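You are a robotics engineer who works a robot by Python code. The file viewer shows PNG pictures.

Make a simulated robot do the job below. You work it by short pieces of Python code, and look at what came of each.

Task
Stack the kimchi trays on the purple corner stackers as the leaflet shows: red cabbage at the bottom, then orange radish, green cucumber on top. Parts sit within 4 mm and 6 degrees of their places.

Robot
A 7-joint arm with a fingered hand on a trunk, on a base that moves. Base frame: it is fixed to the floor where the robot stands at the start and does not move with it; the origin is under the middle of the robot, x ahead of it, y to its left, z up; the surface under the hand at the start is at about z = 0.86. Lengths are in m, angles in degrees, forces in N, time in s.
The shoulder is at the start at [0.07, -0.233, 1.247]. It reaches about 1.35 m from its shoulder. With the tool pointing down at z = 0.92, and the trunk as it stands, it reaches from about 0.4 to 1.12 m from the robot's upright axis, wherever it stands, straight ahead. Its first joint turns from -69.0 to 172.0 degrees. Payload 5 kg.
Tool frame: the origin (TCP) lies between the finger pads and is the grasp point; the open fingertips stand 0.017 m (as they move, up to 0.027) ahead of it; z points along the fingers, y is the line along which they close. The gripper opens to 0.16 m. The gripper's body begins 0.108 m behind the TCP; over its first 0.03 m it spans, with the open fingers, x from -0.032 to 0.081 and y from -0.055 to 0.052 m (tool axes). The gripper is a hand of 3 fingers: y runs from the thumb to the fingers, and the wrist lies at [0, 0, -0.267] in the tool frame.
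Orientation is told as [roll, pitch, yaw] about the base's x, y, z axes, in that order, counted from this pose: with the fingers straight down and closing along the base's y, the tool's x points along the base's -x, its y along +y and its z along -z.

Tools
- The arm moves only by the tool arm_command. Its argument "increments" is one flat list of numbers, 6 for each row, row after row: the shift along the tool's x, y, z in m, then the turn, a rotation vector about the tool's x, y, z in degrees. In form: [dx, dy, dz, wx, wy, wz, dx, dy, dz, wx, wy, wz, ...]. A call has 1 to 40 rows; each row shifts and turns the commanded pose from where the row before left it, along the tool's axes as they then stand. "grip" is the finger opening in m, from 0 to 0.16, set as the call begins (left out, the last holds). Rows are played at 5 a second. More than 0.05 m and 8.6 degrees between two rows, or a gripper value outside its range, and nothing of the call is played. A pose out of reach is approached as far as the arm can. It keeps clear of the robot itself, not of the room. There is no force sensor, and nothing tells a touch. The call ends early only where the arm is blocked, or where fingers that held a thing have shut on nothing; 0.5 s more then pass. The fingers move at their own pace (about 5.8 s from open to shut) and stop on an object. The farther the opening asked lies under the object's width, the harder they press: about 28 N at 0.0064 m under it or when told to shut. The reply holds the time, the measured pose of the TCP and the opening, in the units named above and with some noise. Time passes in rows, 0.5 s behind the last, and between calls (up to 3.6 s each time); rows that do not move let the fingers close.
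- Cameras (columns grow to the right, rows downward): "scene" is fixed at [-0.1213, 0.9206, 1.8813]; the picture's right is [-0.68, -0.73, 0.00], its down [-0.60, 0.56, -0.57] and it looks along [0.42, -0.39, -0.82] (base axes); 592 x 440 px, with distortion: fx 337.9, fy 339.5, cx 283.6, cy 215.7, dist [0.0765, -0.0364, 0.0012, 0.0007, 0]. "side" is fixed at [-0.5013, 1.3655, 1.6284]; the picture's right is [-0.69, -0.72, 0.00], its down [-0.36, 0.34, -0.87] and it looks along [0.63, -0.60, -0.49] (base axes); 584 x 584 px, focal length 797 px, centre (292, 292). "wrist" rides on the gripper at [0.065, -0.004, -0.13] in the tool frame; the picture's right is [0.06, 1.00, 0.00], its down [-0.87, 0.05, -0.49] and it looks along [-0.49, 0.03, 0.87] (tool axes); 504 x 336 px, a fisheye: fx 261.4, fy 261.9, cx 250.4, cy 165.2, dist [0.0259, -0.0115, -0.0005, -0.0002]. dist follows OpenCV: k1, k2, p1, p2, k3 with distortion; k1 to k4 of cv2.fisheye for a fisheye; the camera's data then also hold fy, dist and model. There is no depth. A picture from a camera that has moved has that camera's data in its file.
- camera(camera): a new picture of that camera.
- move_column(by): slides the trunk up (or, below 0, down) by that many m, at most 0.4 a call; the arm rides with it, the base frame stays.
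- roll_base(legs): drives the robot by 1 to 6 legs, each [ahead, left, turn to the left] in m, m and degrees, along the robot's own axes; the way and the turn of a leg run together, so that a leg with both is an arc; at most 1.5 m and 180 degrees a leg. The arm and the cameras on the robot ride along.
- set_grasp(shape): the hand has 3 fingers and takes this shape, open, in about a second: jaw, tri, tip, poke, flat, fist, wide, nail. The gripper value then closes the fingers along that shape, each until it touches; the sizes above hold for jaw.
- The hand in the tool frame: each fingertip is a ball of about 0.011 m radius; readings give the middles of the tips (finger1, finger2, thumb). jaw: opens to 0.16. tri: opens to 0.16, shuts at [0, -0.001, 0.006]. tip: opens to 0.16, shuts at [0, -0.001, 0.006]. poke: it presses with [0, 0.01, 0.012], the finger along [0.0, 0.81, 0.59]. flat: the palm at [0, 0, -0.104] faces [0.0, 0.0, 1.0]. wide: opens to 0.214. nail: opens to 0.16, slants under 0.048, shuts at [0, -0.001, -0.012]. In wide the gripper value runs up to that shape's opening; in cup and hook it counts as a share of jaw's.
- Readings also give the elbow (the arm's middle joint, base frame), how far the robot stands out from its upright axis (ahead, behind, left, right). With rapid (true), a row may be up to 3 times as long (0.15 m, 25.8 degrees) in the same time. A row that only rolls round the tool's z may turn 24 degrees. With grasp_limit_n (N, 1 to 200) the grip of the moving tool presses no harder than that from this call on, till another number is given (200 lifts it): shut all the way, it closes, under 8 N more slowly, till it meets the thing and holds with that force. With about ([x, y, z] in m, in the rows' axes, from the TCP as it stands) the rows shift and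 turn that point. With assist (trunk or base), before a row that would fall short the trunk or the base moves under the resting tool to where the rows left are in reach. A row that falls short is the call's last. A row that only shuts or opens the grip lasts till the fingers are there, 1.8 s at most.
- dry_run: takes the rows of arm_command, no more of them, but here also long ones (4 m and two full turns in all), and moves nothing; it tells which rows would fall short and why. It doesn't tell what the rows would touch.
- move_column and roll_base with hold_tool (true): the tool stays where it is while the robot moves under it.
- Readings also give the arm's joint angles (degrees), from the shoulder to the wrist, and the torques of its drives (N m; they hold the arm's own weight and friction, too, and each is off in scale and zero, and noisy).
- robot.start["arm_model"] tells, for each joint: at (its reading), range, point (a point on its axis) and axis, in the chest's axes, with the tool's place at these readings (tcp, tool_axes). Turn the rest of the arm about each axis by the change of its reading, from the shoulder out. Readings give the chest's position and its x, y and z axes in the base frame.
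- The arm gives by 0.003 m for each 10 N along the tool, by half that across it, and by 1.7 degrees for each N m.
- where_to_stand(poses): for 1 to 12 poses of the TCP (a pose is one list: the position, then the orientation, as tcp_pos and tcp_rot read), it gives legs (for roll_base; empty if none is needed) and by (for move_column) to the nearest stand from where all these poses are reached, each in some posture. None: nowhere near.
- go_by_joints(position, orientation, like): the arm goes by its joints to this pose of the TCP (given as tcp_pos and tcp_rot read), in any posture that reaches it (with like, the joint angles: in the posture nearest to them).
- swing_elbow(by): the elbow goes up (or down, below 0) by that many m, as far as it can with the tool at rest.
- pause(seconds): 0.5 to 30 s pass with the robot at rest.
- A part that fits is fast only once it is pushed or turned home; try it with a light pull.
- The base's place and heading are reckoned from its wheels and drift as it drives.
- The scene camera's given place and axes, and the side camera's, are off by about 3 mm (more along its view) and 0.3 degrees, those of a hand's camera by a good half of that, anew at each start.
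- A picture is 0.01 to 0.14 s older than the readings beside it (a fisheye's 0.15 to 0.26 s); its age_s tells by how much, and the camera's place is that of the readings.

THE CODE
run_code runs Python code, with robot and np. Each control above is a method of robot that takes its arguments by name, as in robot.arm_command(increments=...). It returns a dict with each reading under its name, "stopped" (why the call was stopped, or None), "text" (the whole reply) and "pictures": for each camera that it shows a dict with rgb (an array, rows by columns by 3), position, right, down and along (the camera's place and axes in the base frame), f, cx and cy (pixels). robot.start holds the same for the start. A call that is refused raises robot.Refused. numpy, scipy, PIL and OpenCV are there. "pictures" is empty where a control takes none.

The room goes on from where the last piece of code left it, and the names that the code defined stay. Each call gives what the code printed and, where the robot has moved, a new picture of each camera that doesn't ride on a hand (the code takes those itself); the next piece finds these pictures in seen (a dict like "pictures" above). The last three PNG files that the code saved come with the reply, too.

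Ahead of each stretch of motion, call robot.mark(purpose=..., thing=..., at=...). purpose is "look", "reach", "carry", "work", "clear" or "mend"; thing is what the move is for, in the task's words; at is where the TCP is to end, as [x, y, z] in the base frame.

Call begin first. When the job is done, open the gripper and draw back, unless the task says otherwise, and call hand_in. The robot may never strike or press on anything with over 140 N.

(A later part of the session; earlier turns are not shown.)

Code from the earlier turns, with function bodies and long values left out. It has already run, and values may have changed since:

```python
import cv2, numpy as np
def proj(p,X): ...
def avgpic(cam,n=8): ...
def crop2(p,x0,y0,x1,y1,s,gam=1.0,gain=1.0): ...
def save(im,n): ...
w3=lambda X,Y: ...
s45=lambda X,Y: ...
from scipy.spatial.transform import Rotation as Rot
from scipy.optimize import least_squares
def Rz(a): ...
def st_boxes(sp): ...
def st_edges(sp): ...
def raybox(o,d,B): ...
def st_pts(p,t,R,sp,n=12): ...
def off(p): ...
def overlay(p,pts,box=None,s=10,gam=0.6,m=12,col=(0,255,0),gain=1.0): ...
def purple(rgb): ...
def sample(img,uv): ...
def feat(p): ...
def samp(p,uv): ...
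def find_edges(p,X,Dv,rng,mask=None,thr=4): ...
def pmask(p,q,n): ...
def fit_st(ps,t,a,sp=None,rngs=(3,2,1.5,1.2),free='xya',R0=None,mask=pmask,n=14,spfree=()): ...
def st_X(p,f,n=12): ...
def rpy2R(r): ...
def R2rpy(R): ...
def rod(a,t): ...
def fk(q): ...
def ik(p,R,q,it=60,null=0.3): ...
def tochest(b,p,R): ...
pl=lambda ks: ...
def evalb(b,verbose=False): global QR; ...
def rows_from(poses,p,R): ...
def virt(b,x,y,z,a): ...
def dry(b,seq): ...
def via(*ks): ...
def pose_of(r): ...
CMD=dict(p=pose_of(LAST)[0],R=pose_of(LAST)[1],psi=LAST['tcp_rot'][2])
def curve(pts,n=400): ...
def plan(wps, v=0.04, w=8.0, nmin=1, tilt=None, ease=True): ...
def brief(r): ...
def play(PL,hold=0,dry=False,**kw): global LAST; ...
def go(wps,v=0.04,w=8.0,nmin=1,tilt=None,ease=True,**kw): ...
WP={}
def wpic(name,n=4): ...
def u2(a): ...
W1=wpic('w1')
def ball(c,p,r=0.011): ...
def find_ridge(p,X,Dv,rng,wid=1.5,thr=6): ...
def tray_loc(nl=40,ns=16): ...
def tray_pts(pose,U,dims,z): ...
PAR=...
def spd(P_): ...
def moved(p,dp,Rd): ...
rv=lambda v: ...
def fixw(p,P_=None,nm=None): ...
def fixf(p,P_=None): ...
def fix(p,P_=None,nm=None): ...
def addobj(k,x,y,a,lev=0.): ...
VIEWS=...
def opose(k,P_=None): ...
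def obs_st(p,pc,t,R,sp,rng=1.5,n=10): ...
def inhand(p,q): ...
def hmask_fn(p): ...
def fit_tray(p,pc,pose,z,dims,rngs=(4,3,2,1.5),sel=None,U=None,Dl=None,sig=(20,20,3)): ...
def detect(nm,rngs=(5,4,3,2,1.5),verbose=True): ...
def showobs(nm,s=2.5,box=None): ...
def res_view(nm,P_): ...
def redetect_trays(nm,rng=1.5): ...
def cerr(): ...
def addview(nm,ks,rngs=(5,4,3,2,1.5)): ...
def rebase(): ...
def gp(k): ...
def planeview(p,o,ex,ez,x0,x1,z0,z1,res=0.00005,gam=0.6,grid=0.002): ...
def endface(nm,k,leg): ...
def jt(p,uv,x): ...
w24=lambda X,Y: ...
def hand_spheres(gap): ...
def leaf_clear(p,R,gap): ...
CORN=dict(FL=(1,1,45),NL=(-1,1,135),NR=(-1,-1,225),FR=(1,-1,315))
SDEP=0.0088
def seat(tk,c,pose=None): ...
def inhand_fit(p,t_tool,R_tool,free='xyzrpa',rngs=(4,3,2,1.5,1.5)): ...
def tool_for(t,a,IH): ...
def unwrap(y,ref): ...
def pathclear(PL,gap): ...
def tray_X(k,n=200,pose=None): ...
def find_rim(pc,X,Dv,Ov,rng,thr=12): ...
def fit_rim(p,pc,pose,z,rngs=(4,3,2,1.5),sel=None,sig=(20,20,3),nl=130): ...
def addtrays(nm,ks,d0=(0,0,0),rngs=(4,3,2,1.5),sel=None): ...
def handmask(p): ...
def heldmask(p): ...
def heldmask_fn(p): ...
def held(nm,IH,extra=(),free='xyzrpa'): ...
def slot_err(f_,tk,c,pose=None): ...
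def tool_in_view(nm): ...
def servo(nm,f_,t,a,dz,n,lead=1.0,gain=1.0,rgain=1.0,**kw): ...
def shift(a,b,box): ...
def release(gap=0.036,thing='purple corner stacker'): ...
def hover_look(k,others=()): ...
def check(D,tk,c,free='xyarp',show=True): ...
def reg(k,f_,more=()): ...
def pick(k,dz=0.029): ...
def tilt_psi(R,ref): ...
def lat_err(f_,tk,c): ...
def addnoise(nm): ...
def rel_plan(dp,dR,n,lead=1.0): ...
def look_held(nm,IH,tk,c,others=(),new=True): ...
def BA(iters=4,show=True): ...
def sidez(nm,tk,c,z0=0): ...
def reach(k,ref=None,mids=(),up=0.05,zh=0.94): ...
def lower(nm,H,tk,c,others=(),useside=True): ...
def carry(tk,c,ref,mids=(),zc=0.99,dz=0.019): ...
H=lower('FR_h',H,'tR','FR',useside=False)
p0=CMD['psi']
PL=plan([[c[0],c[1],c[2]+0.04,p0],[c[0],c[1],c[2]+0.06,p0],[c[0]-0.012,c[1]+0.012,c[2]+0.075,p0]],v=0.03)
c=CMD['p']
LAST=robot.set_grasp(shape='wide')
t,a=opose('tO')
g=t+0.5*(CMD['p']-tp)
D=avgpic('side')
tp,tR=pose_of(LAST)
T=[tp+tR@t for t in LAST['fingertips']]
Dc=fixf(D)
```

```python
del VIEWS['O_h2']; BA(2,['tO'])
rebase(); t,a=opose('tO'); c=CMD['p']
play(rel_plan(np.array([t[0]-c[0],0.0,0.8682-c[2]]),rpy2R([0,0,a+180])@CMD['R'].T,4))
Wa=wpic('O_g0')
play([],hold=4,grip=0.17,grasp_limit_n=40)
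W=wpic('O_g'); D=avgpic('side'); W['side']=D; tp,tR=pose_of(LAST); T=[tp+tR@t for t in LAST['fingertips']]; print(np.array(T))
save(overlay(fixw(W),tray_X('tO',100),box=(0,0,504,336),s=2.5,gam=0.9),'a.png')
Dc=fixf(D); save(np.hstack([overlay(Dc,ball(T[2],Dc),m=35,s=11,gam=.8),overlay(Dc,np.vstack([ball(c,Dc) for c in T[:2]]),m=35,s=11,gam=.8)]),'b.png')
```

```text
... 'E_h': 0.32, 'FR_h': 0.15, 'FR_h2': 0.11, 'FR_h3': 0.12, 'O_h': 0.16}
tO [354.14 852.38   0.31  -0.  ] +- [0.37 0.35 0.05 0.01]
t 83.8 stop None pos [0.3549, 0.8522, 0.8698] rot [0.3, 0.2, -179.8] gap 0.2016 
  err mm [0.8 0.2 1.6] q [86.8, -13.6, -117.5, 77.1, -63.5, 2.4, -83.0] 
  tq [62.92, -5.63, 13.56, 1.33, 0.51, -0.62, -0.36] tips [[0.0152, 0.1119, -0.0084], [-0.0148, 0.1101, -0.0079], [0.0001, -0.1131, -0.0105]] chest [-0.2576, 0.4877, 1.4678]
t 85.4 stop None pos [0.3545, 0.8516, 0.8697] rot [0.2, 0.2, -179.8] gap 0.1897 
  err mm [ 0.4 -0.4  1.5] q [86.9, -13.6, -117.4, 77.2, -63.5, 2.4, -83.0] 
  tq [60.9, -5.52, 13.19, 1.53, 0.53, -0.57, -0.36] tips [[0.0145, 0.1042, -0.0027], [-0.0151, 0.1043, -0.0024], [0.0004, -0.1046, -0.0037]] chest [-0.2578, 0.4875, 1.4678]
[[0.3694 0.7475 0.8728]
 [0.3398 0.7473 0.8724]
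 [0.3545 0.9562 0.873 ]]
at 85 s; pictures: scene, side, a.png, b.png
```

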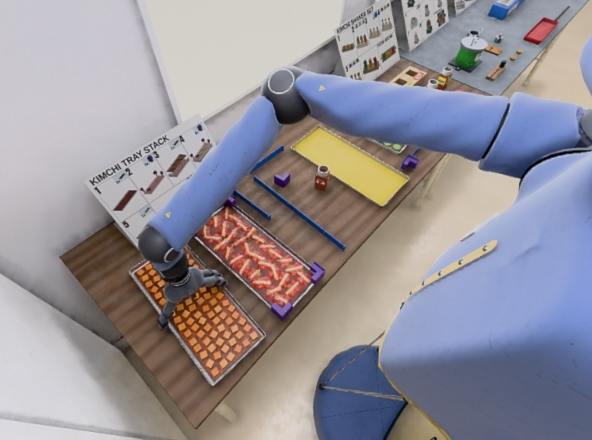

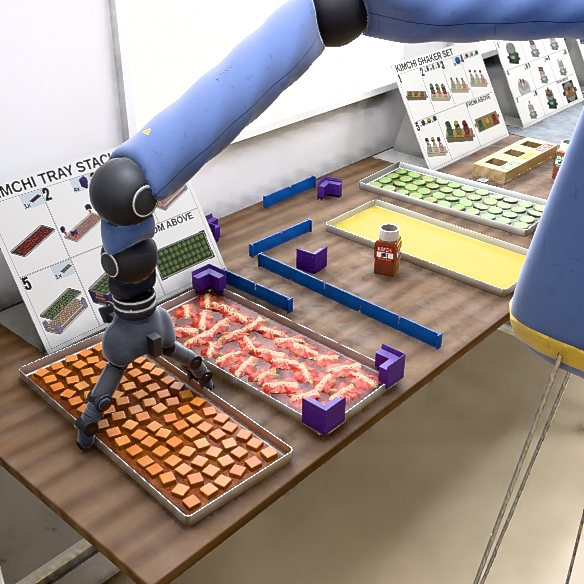

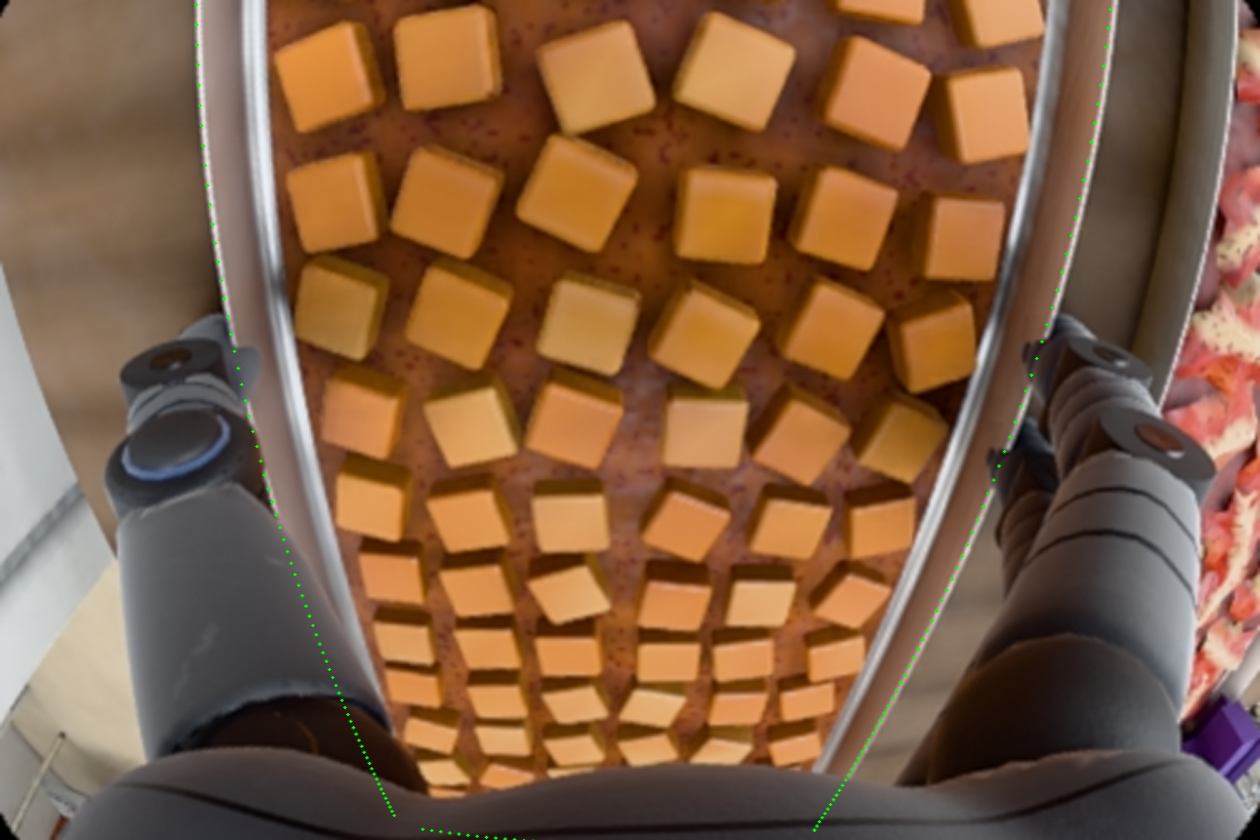

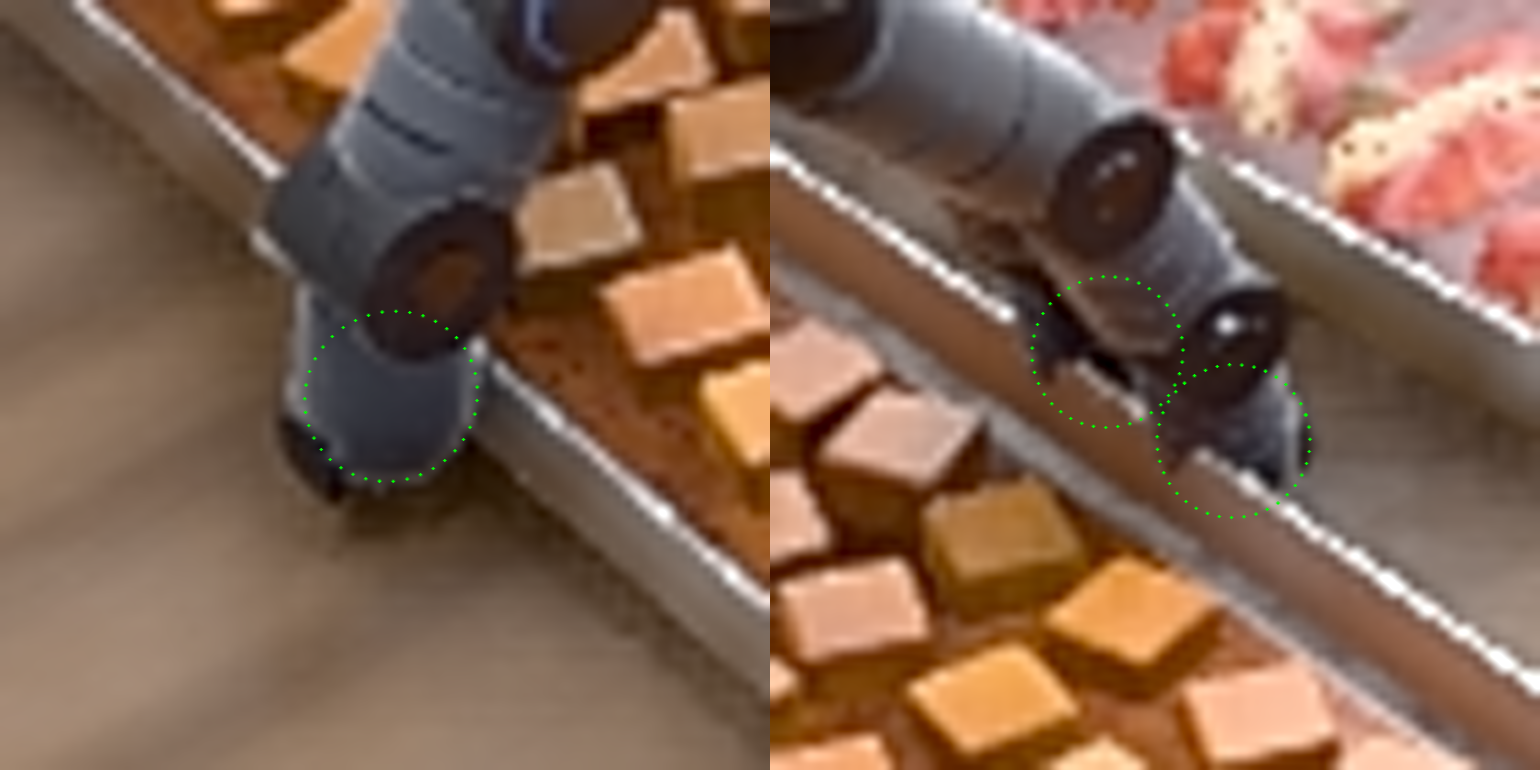

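```python
tR_,aR=opose('tR'); PITCH=PAR['td'][2]*1e-3-SDEP+spd(PAR)['hl']; print('pitch',PITCH)
robot.mark(purpose='carry',thing='orange radish tray',at=[tR_[0],tR_[1],0.8697+PITCH])
rebase(); c=CMD['p']; go([[c[0],c[1],c[2]+0.02,CMD['psi']]],v=0.007)
W=wpic('O_l'); D=avgpic('side'); W['side']=D
def tray6(t,R,U): d=PAR['td']*1e-3; return np.c_[U[:,0]*d[0],U[:,1]*d[1],0*U[:,0]+d[2]]@R.T+t
def fit_tray6(views,t,R,rngs=(4,3,2,1.5),free='xyzrpa'):
    idx=['xyzrpa'.index(c) for c in free]; U,Dl=tray_loc(90,40); Ol=np.c_[np.sign(U[:,0])*Dl[:,1],np.sign(U[:,1])*Dl[:,0],0*U[:,0]]
    for rng in rngs:
        obs=[]
        for p,pc in views:
            X=tray6(t,R,U)
            if 'tips' in p: q,nn,ok,g=find_rim(pc,X,Dl@R.T,Ol@R.T,rng*1.5); ok&=~inhand(p,q)
            else: q,nn,ok,g=find_ridge(pc,X,Dl@R.T,rng,thr=15)
            obs.append((pc,U[ok],q[ok],nn[ok],np.sqrt(np.minimum(g[ok],40)/40)))
        def un(v): d=np.zeros(6); d[idx]=v; return t+d[:3]*1e-3,rv(d[3:])@R
        r=least_squares(lambda v:np.concatenate([w*((proj(pc,tray6(*un(v),u))-q)*nn).sum(1) for pc,u,q,nn,w in obs]+[v*0.1]),np.zeros(len(idx)),loss='cauchy',f_scale=0.4*rng); t,R=un(r.x)
    print('tray',np.round(t*1e3,1),np.round(Rot.from_matrix(R).as_euler('xyz',degrees=True),2),'n',[len(o[1]) for o in obs],'rms',round(np.sqrt(np.mean(r.fun**2)),2)); return t,R
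t,a=opose('tO'); Wg=WP['O_g']
T0=fit_tray6([(Wg['side'],fixf(Wg['side']))],t,Rz(a))
T0w=fit_tray6([(Wg,fixw(Wg))],t,Rz(a),free='yzrpa')
dz=W['tp']-Wg['tp']; print(dz)
T1=fit_tray6([(D,fixf(D))],t+dz,Rz(a),(6,4,3,2,1.5))
T1w=fit_tray6([(W,fixw(W))],t+dz,Rz(a),free='yzrpa')
U_=tray_loc(60,25)[0]
save(overlay(fixf(D),tray6(*T1,U_),box=(0,270,330,540),s=4.5,gam=1),'b.png')
save(overlay(fixw(W),tray6(*T1w,U_),box=(0,0,504,336),s=2.5,gam=0.9),'a.png')
```

```text
pitch 0.04735532193831716
t 86.9 stop None pos [0.3542, 0.8521, 0.8887] rot [0.3, 0.2, -179.9] gap 0.1882 
  err mm [-0.3  0.5 -1. ] q [88.3, -13.1, -116.3, 78.8, -64.5, 2.8, -82.1] 
  tq [74.38, -5.32, 18.05, 0.9, 0.4, -0.52, -0.3] tips [[0.0145, 0.1042, -0.0027], [-0.0151, 0.1043, -0.0024], [0.0006, -0.1048, -0.0034]] chest [-0.2562, 0.4886, 1.4691]
tray [354.4 852.1 859.6] [-0.11  0.01  0.28] n [223] rms 0.08
tray [354.1 852.1 860.4] [-0.35  0.17  0.09] n [52] rms 0.06
[-0.0003  0.0005  0.019 ]
tray [354.7 851.7 877. ] [-0.27 -0.61  0.35] n [221] rms 0.1
tray [353.8 853.  876.7] [ 0.14 -0.42  0.18] n [55] rms 0.06
at 87 s; pictures: scene, side, b.png, a.png
```

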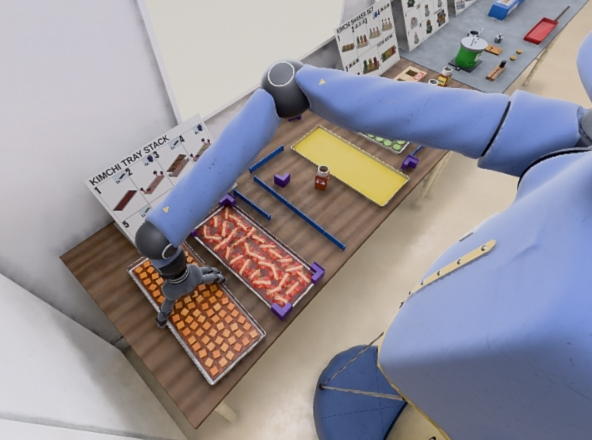

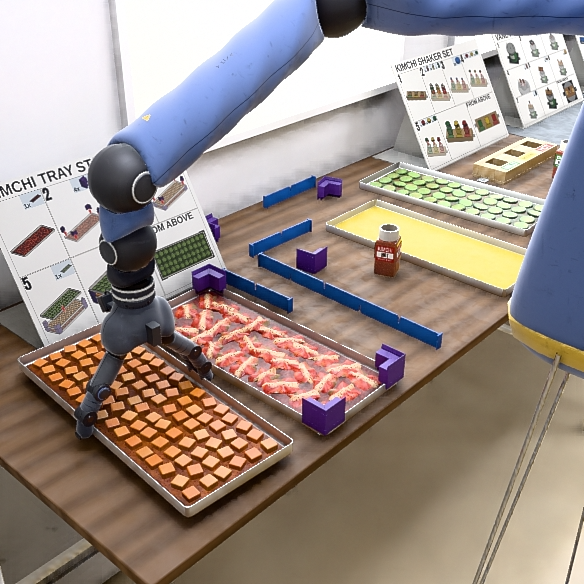

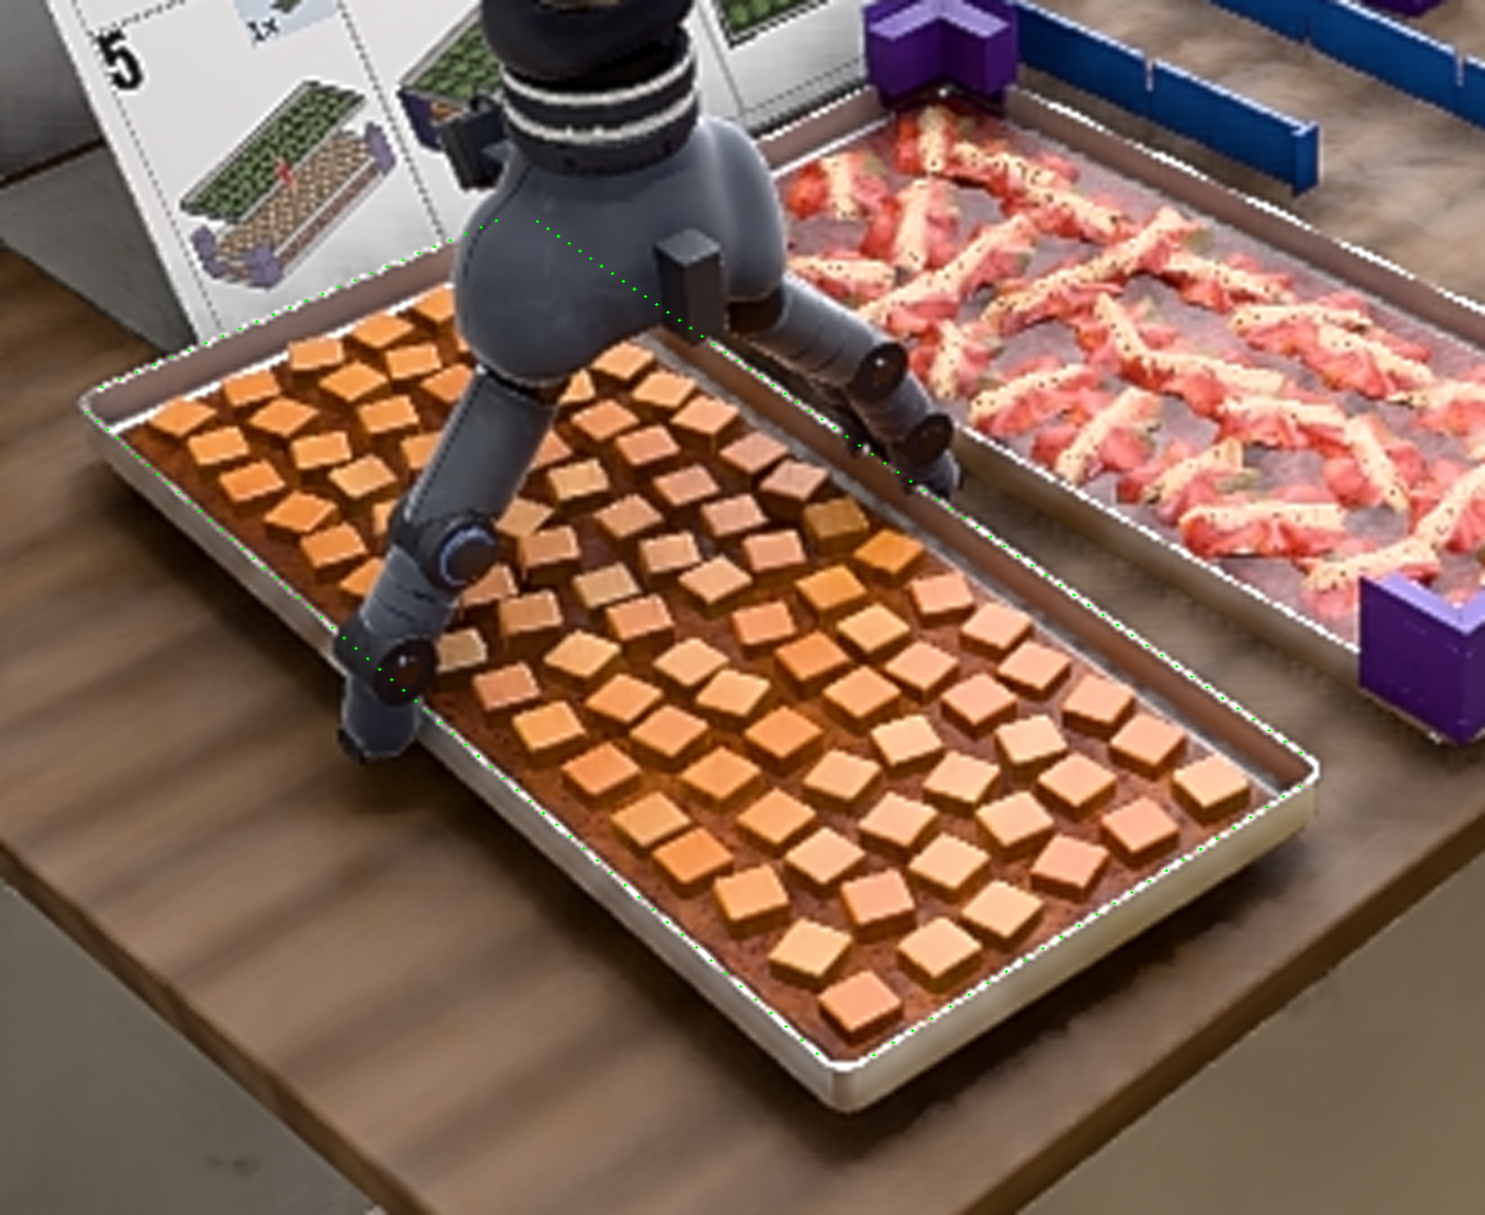

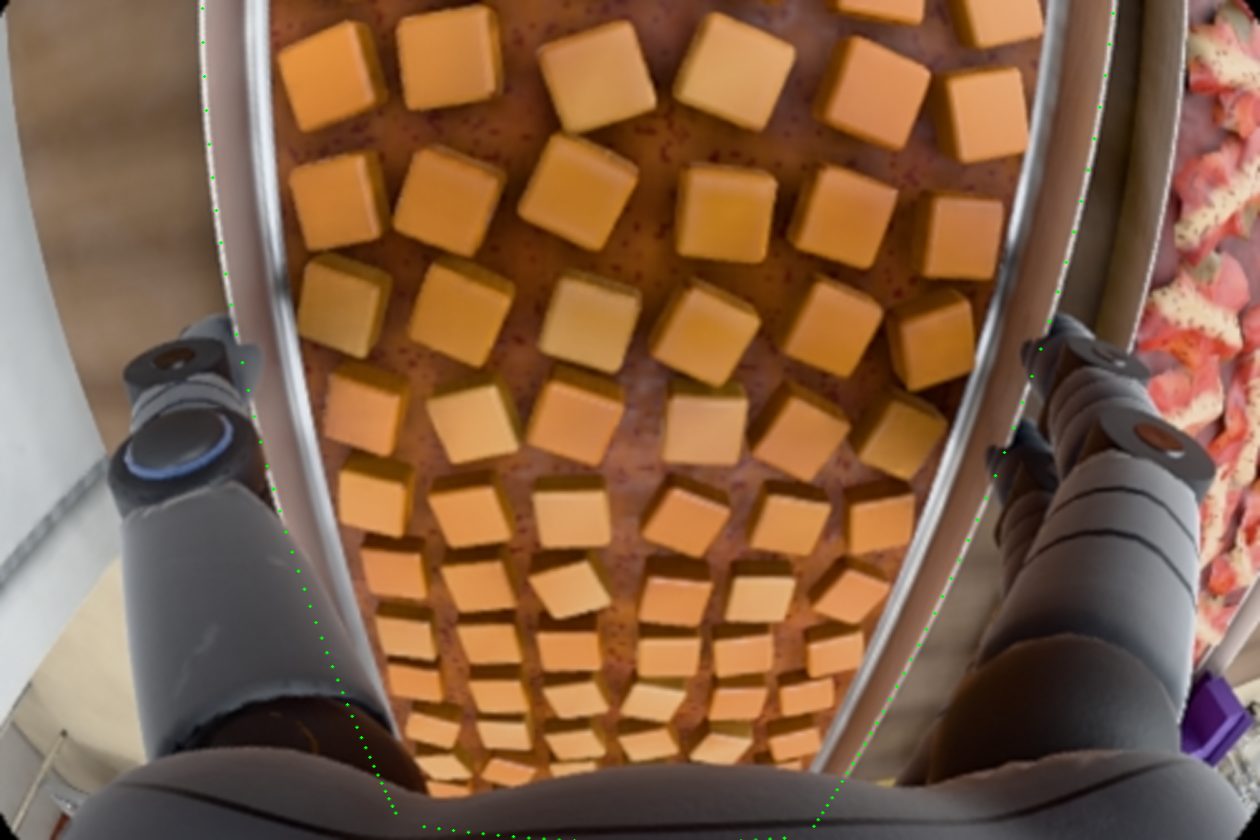

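```python
def tray_tool(T,t,a):
    tp,tR=pose_of(LAST); dR=Rz(a)@T[1].T; return t+dR@(tp-T[0]),dR@tR
tR_,aR=opose('tR'); TGT=tR_+[0.0004,-0.0002,PITCH]
rebase(); c=CMD['p']; p0=CMD['psi']; p,R=tray_tool(T1,TGT,aR); tl,psi=tilt_psi(R,p0); print(p,tl,psi)
PL=plan([[c[0],c[1],0.935,p0],[c[0],c[1],0.965,p0],[p[0],p[1],0.965,psi],[p[0],p[1],p[2]+0.025,psi]],v=0.02,tilt=tl)
print(np.array([q[0] for q in PL])[:8])
play(PL,hold=1)
def look_tray(nm,Tprev,prev,tgt,a):
    W=wpic(nm); D=avgpic('side'); W['side']=D; dR=W['tR']@prev['tR'].T; t=W['tp']+dR@(Tprev[0]-prev['tp']); R=dR@Tprev[1]
    print('pred',np.round(t*1e3,1),np.round(Rot.from_matrix(R).as_euler('xyz',degrees=True),2))
    T=fit_tray6([(D,fixf(D))],t,R,(5,4,3,2,1.5)); Tw=fit_tray6([(W,fixw(W))],T[0],T[1],free='yzrpa')
    d=PAR['td']*1e-3; Q=np.array([[sx*d[0]/2,sy*d[1]/2,0] for sx,sy,_ in CORN.values()])
    print('corner errors mm',dict(zip(CORN,np.round(((Q@T[1].T+T[0]-tgt)@Rz(a)-Q)*1e3,1).tolist())))
    save(overlay(fixf(D),tray6(*T,U_),box=(110,195,430,450),s=4.7,gam=1),'b.png')
    save(overlay(fixw(W),tray6(*Tw,U_),box=(0,0,504,336),s=2,gam=0.9),'a.png'); return T
T2=look_tray('O_c',T1,WP['O_l'],TGT,aR)
```

```text
[0.3656 0.6143 0.9192] [-0.0588  0.4105] 184.1333043192146
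[[0.3542 0.8521 0.8927]
 [0.3542 0.8521 0.9046]
 [0.3542 0.8521 0.9244]
 [0.3542 0.8521 0.9442]
 [0.3547 0.8413 0.9577]
 [0.3557 0.8219 0.9613]
 [0.3566 0.8021 0.9631]
 [0.3576 0.7824 0.9642]]
t 88.2 stop stopped in row 5: the held thing left the tool; the commanded pose is now the measured one pos [0.356, 0.8478, 0.9481] rot [0.2, 0.3, -179.9] gap 0.1623 
  err mm [ -9.6 233.5   3.9] q [92.2, -11.6, -113.2, 82.3, -67.0, 4.8, -80.6] 
  tq [64.56, -3.04, 14.62, 1.17, 0.49, -0.51, -0.37] tips [[0.0149, 0.0933, 0.0046], [-0.015, 0.0932, 0.0058], [0.0003, -0.0941, 0.0025]] chest [-0.2583, 0.4875, 1.4695]
clock: 88.2
tcp_pos: [0.356, 0.8478, 0.9481]
tcp_rot: [0.2, 0.3, -179.9]
finger_gap: 0.1623
shape: wide
fingertips: [[0.0149, 0.0933, 0.0046], [-0.015, 0.0932, 0.0058], [0.0003, -0.0941, 0.0025]]
joint angles: [92.2, -11.6, -113.2, 82.3, -67.0, 4.8, -80.6]
joint torques: [64.56, -3.04, 14.62, 1.17, 0.49, -0.51, -0.37]
elbow: [0.3536, 0.4571, 1.4764]
joints allow a turn about the tool's z of: [260.0, -100.0]
trunk travel left (down, up): [-0.86, 0.08]
robot x, y, heading: [-0.2644, 0.49, 4.9]
stands out: [0.74, 0.28, 0.415, 0.315]
chest position: [-0.2583, 0.4875, 1.4695]
chest axes: [[0.9963, 0.086, -0.005], [-0.086, 0.9963, 0.0004], [0.005, 0.0, 1.0]]
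stopped in row 5: the held thing left the tool; the commanded pose is now the measured one
Traceback (most recent call last):
  File "code47", line 8, in <module>
    play(PL,hold=1)
    ~~~~^^^^^^^^^^^
  File "code15", line 35, in play
    if r['stopped']: print(r['text']); raise RuntimeError('stopped')
                                       ^^^^^^^^^^^^^^^^^^^^^^^^^^^^^
RuntimeError: stopped
at 88 s; pictures: scene, side
```

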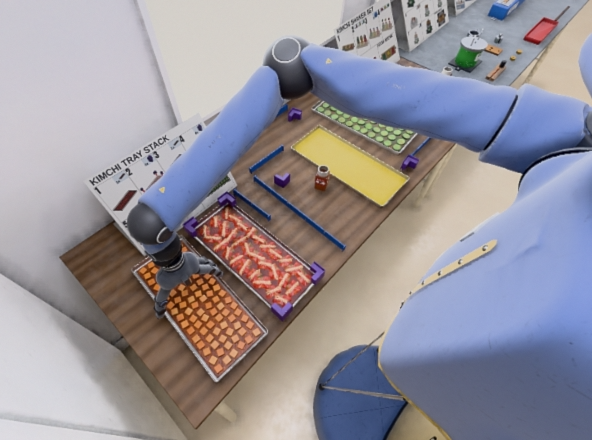

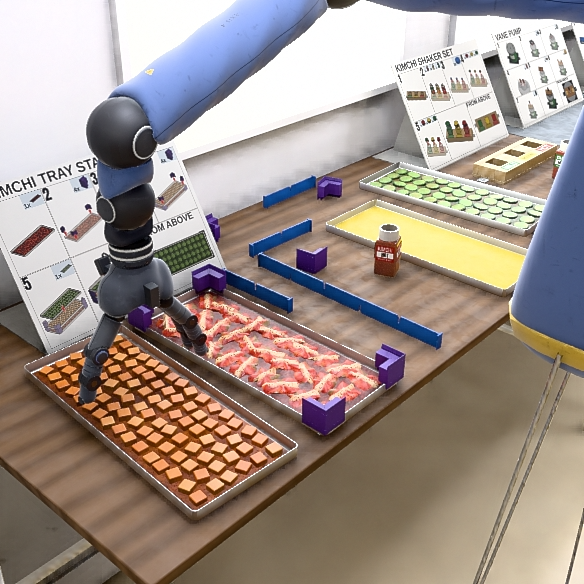

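```python
rebase(); W=wpic('O_d'); D=avgpic('side'); W['side']=D
t,a=opose('tO'); Td=fit_tray6([(D,fixf(D))],t+[0,-0.011,0],Rz(a),(6,5,4,3,2,1.5))
for c in CORN: check(D,'tR',c)
q=np.array([88.3,-13.1,-116.3,78.8,-64.5,2.8,-82.1]); tt,Rt,pts,axs=fk(q); Jz=np.cross(axs,tt-pts)[:,2]; print('lever',Jz)
d=np.array([74.38,-5.32,18.05,0.9])-np.array([64.56,-3.04,14.62,1.17]); print(d/Jz[:4])
w25=lambda X,Y:np.array([X/2.5-.5,Y/2.5-.5])
for nm,L_ in(('O_h',[(1130,362),(1167,441),(140,370),(130,458)]),('O_h2',[(1138,366),(1184,450),(135,370),(148,455)]),('O_g',[(1108,354),(1157,436),(171,358),(175,445)]),('O_l',[(1108,354),(1157,436),(174,358),(179,445)])):
    print(nm,WP[nm]['tips'][[0,2],1:].tolist(),[np.round(jt(WP[nm],w25(*uv),x)[1:],4).tolist() for uv,x in zip(L_,(0.026,0.027,0.013,0.016))])
print('jaw',[np.round(jt(W1,w3(*uv),x)[1:],4).tolist() for uv,x in zip([(1250,398),(1320,496),(290,410),(257,520)],(0.026,0.027,0.013,0.016))])
save(np.vstack([np.hstack([crop2(WP[n],35,105,125,215,5.5,0.6) for n in('O_g0','O_g','O_l')]),np.hstack([crop2(WP[n],385,105,475,215,5.5,0.6) for n in('O_g0','O_g','O_l')])]),'a.png')
save(crop2(W,0,0,504,336,2.5),'b.png'); save(crop2(D,0,240,330,540,4.5),'c.png')
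```

```text
tray [355.8 841.9 859.7] [-0.12  0.    0.67] n [249] rms 0.08
FL slot err mm (corner, legx end, legy end; seat axes) [[-1.7, 1.2, -0.2], [-1.7, 1.4, -0.9], [-1.9, 1.2, -0.6]] rot [-0.64  1.04  0.4 ] rms 0.32
NL slot err mm (corner, legx end, legy end; seat axes) [[0.2, 1.0, -0.1], [0.1, 0.4, -0.4], [0.7, 1.0, -0.3]] rot [-0.27  0.48 -0.83] rms 0.31
NR slot err mm (corner, legx end, legy end; seat axes) [[1.3, 0.7, -0.0], [1.3, 0.7, 0.1], [1.3, 0.7, -0.4]] rot [-0.56 -0.2   0.01] rms 0.23
FR slot err mm (corner, legx end, legy end; seat axes) [[-0.7, 0.3, -0.1], [-0.7, 0.1, -0.3], [-0.5, 0.3, -0.2]] rot [-0.25  0.32 -0.26] rms 0.18
lever [ 0.5762 -0.0118  0.3961 -0.0458 -0.0031 -0.0031  0.    ]
[ 17.0419 193.8511   8.6604   5.8967]
O_h [[0.1179, -0.0115], [-0.1186, -0.0151]] [[0.1044, -0.028], [0.0824, -0.0639], [-0.105, -0.0326], [-0.0794, -0.0669]]
O_h2 [[0.1119, -0.0084], [-0.1131, -0.0105]] [[0.1059, -0.029], [0.0847, -0.0659], [-0.1064, -0.0321], [-0.0764, -0.0651]]
O_g [[0.1042, -0.0027], [-0.1046, -0.0037]] [[0.0964, -0.0296], [0.0788, -0.0654], [-0.0991, -0.0287], [-0.0718, -0.0641]]
O_l [[0.1042, -0.0027], [-0.1048, -0.0034]] [[0.0969, -0.0262], [0.0786, -0.063], [-0.0997, -0.0271], [-0.0726, -0.0625]]
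jaw [[0.0831, -0.0201], [0.0696, -0.0586], [-0.0843, -0.021], [-0.0659, -0.0605]]
at 92 s; pictures: a.png, b.png, c.png
```

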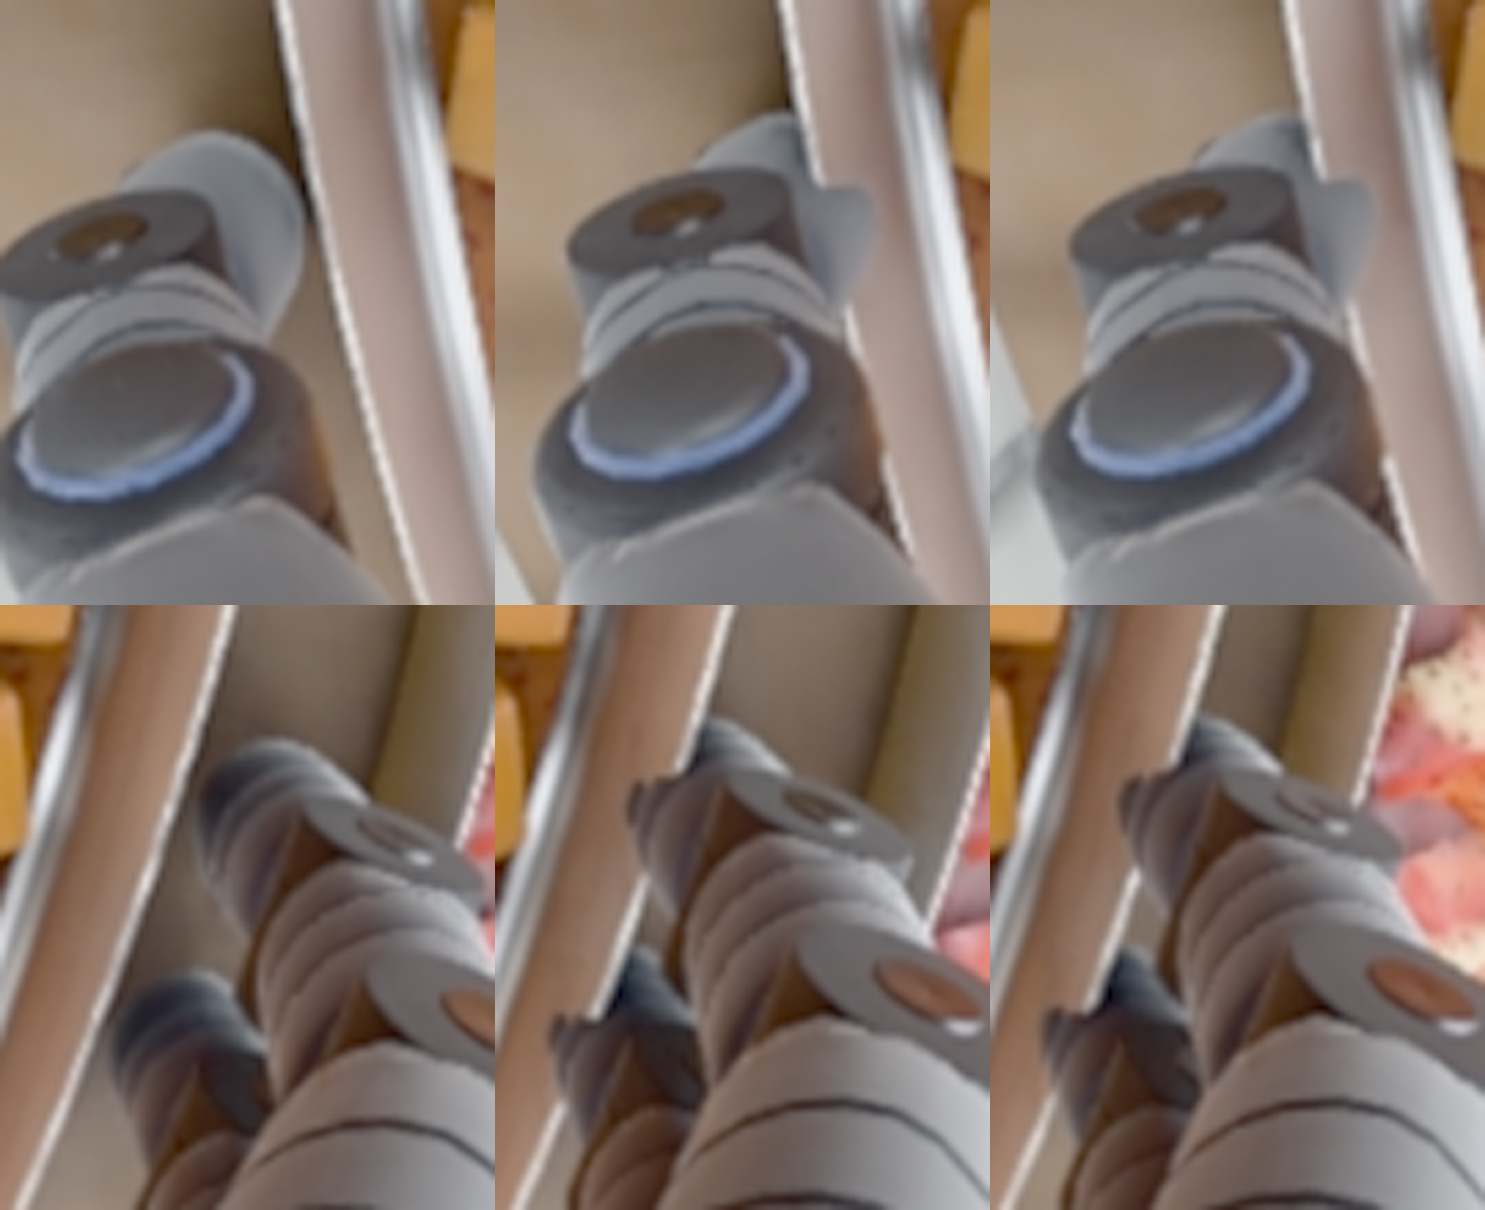

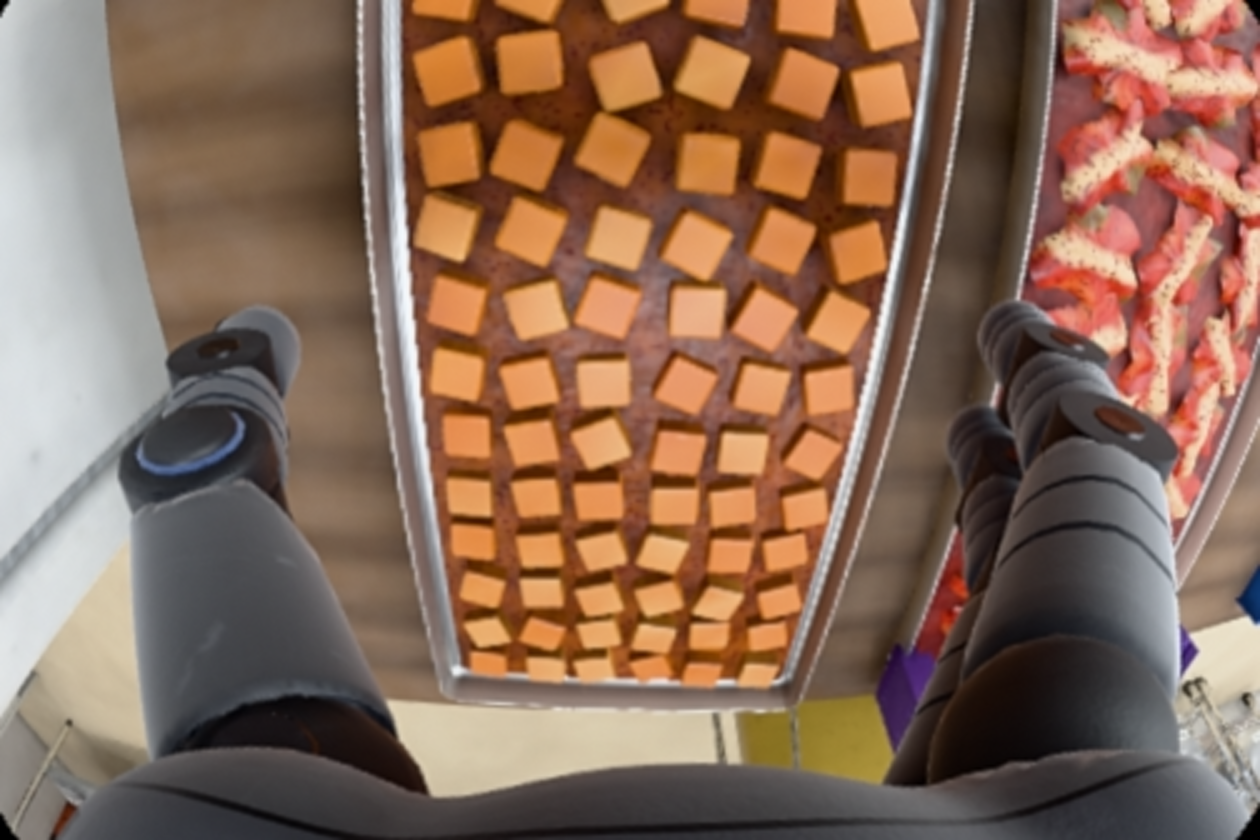

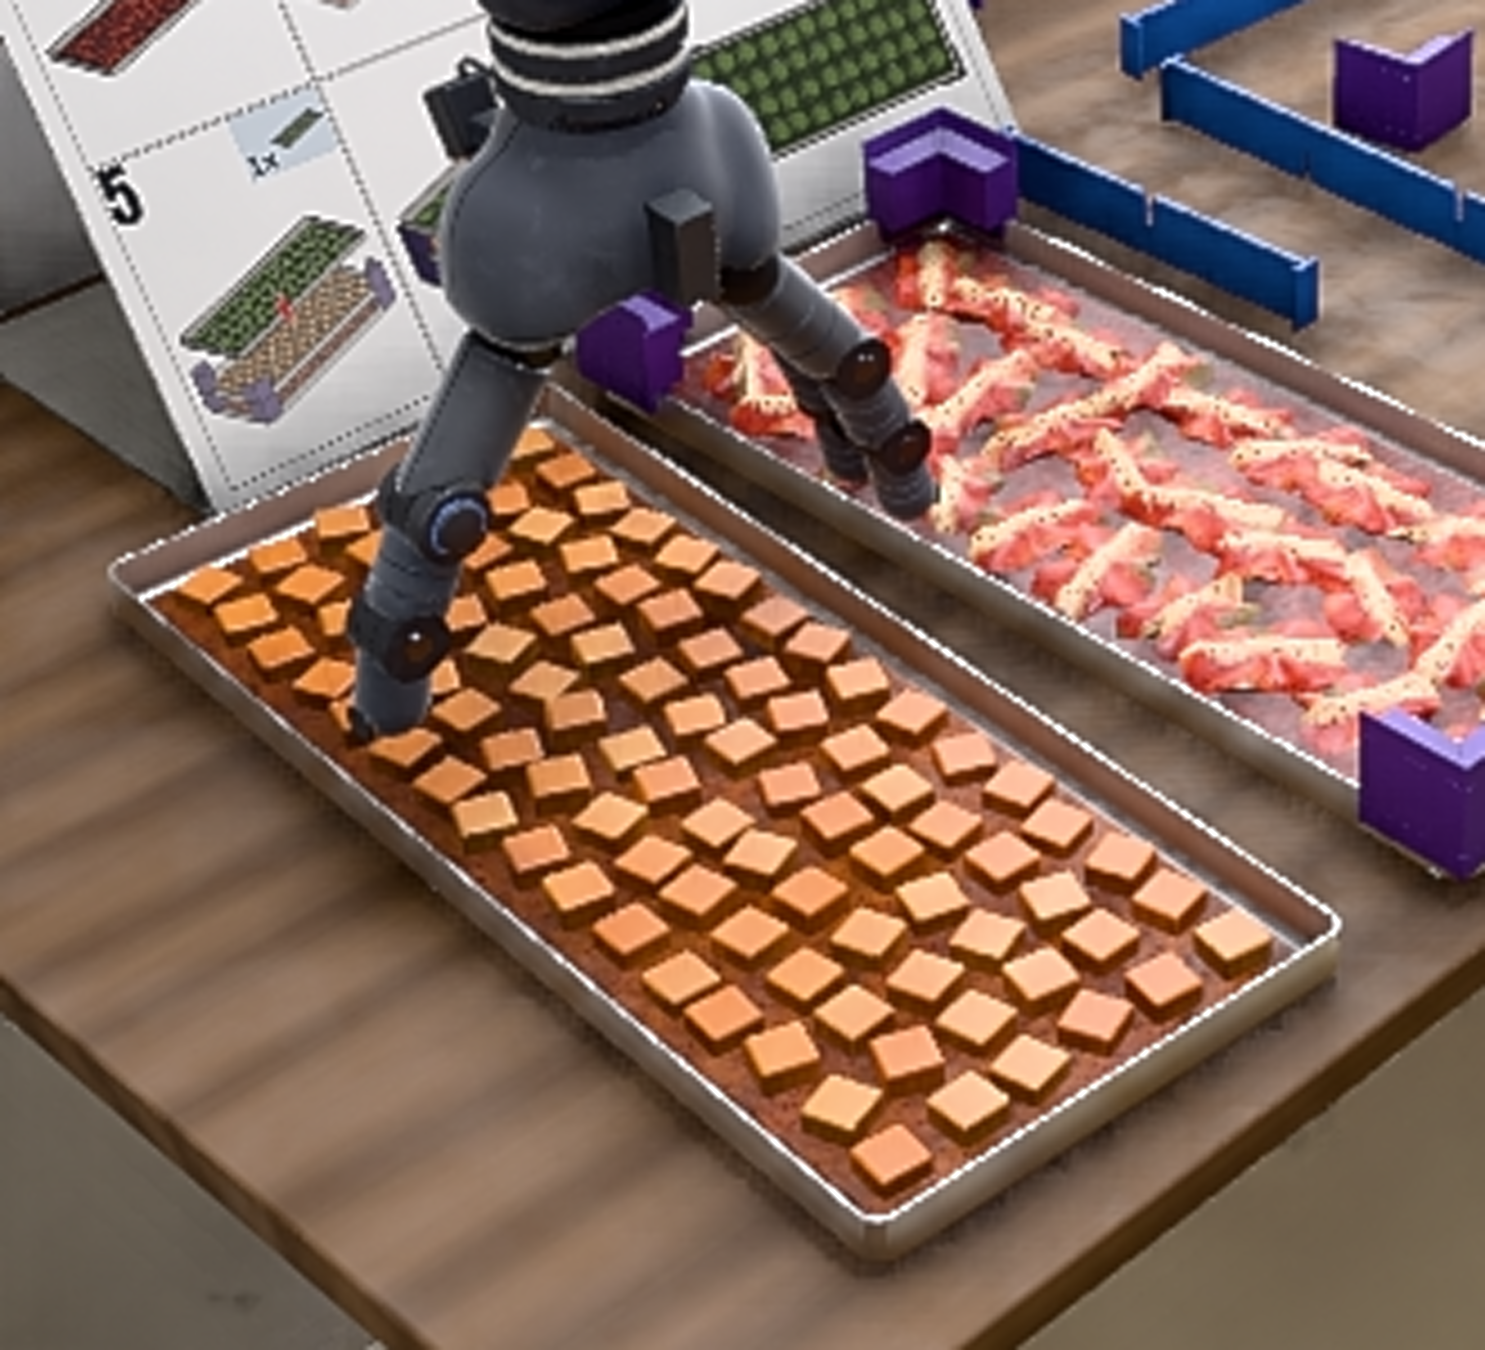

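```python
tO2=Td[0]+[-0.0003,0.0003,0.0004]; aO2=0.70
robot.mark(purpose='mend',thing='orange radish tray',at=[tO2[0],tO2[1],0.87])
rebase(); go([[tO2[0]-0.0005,tO2[1],0.925,aO2+180],[tO2[0]-0.0005,tO2[1],0.879,aO2+180]],nmin=13,tilt=[0,0],grip=0.201,grasp_limit_n=200)
W=wpic('O_h3'); Tw=fit_tray6([(W,fixw(W))],tO2,Rz(aO2),free='yza')
save(overlay(fixw(W),tray6(tO2,Rz(aO2),U_),box=(0,0,504,336),s=2.5,gam=0.9),'a.png')
```

```text
t 94.8 stop None pos [0.3556, 0.8422, 0.88] rot [0.1, 0.0, -179.3] gap 0.2023 
  err mm [ 0.6 -0.   1. ] q [87.6, -12.3, -116.7, 79.1, -64.1, 2.3, -83.1] 
  tq [62.94, -4.5, 13.86, 1.8, 0.56, -0.65, -0.3] tips [[0.0154, 0.1103, -0.0078], [-0.0151, 0.1109, -0.0083], [0.0005, -0.1136, -0.0098]] chest [-0.2584, 0.4879, 1.4695]
tray [355.5 841.2 859.7] [0.   0.   0.66] n [92] rms 0.11
at 95 s; pictures: scene, side, a.png
```

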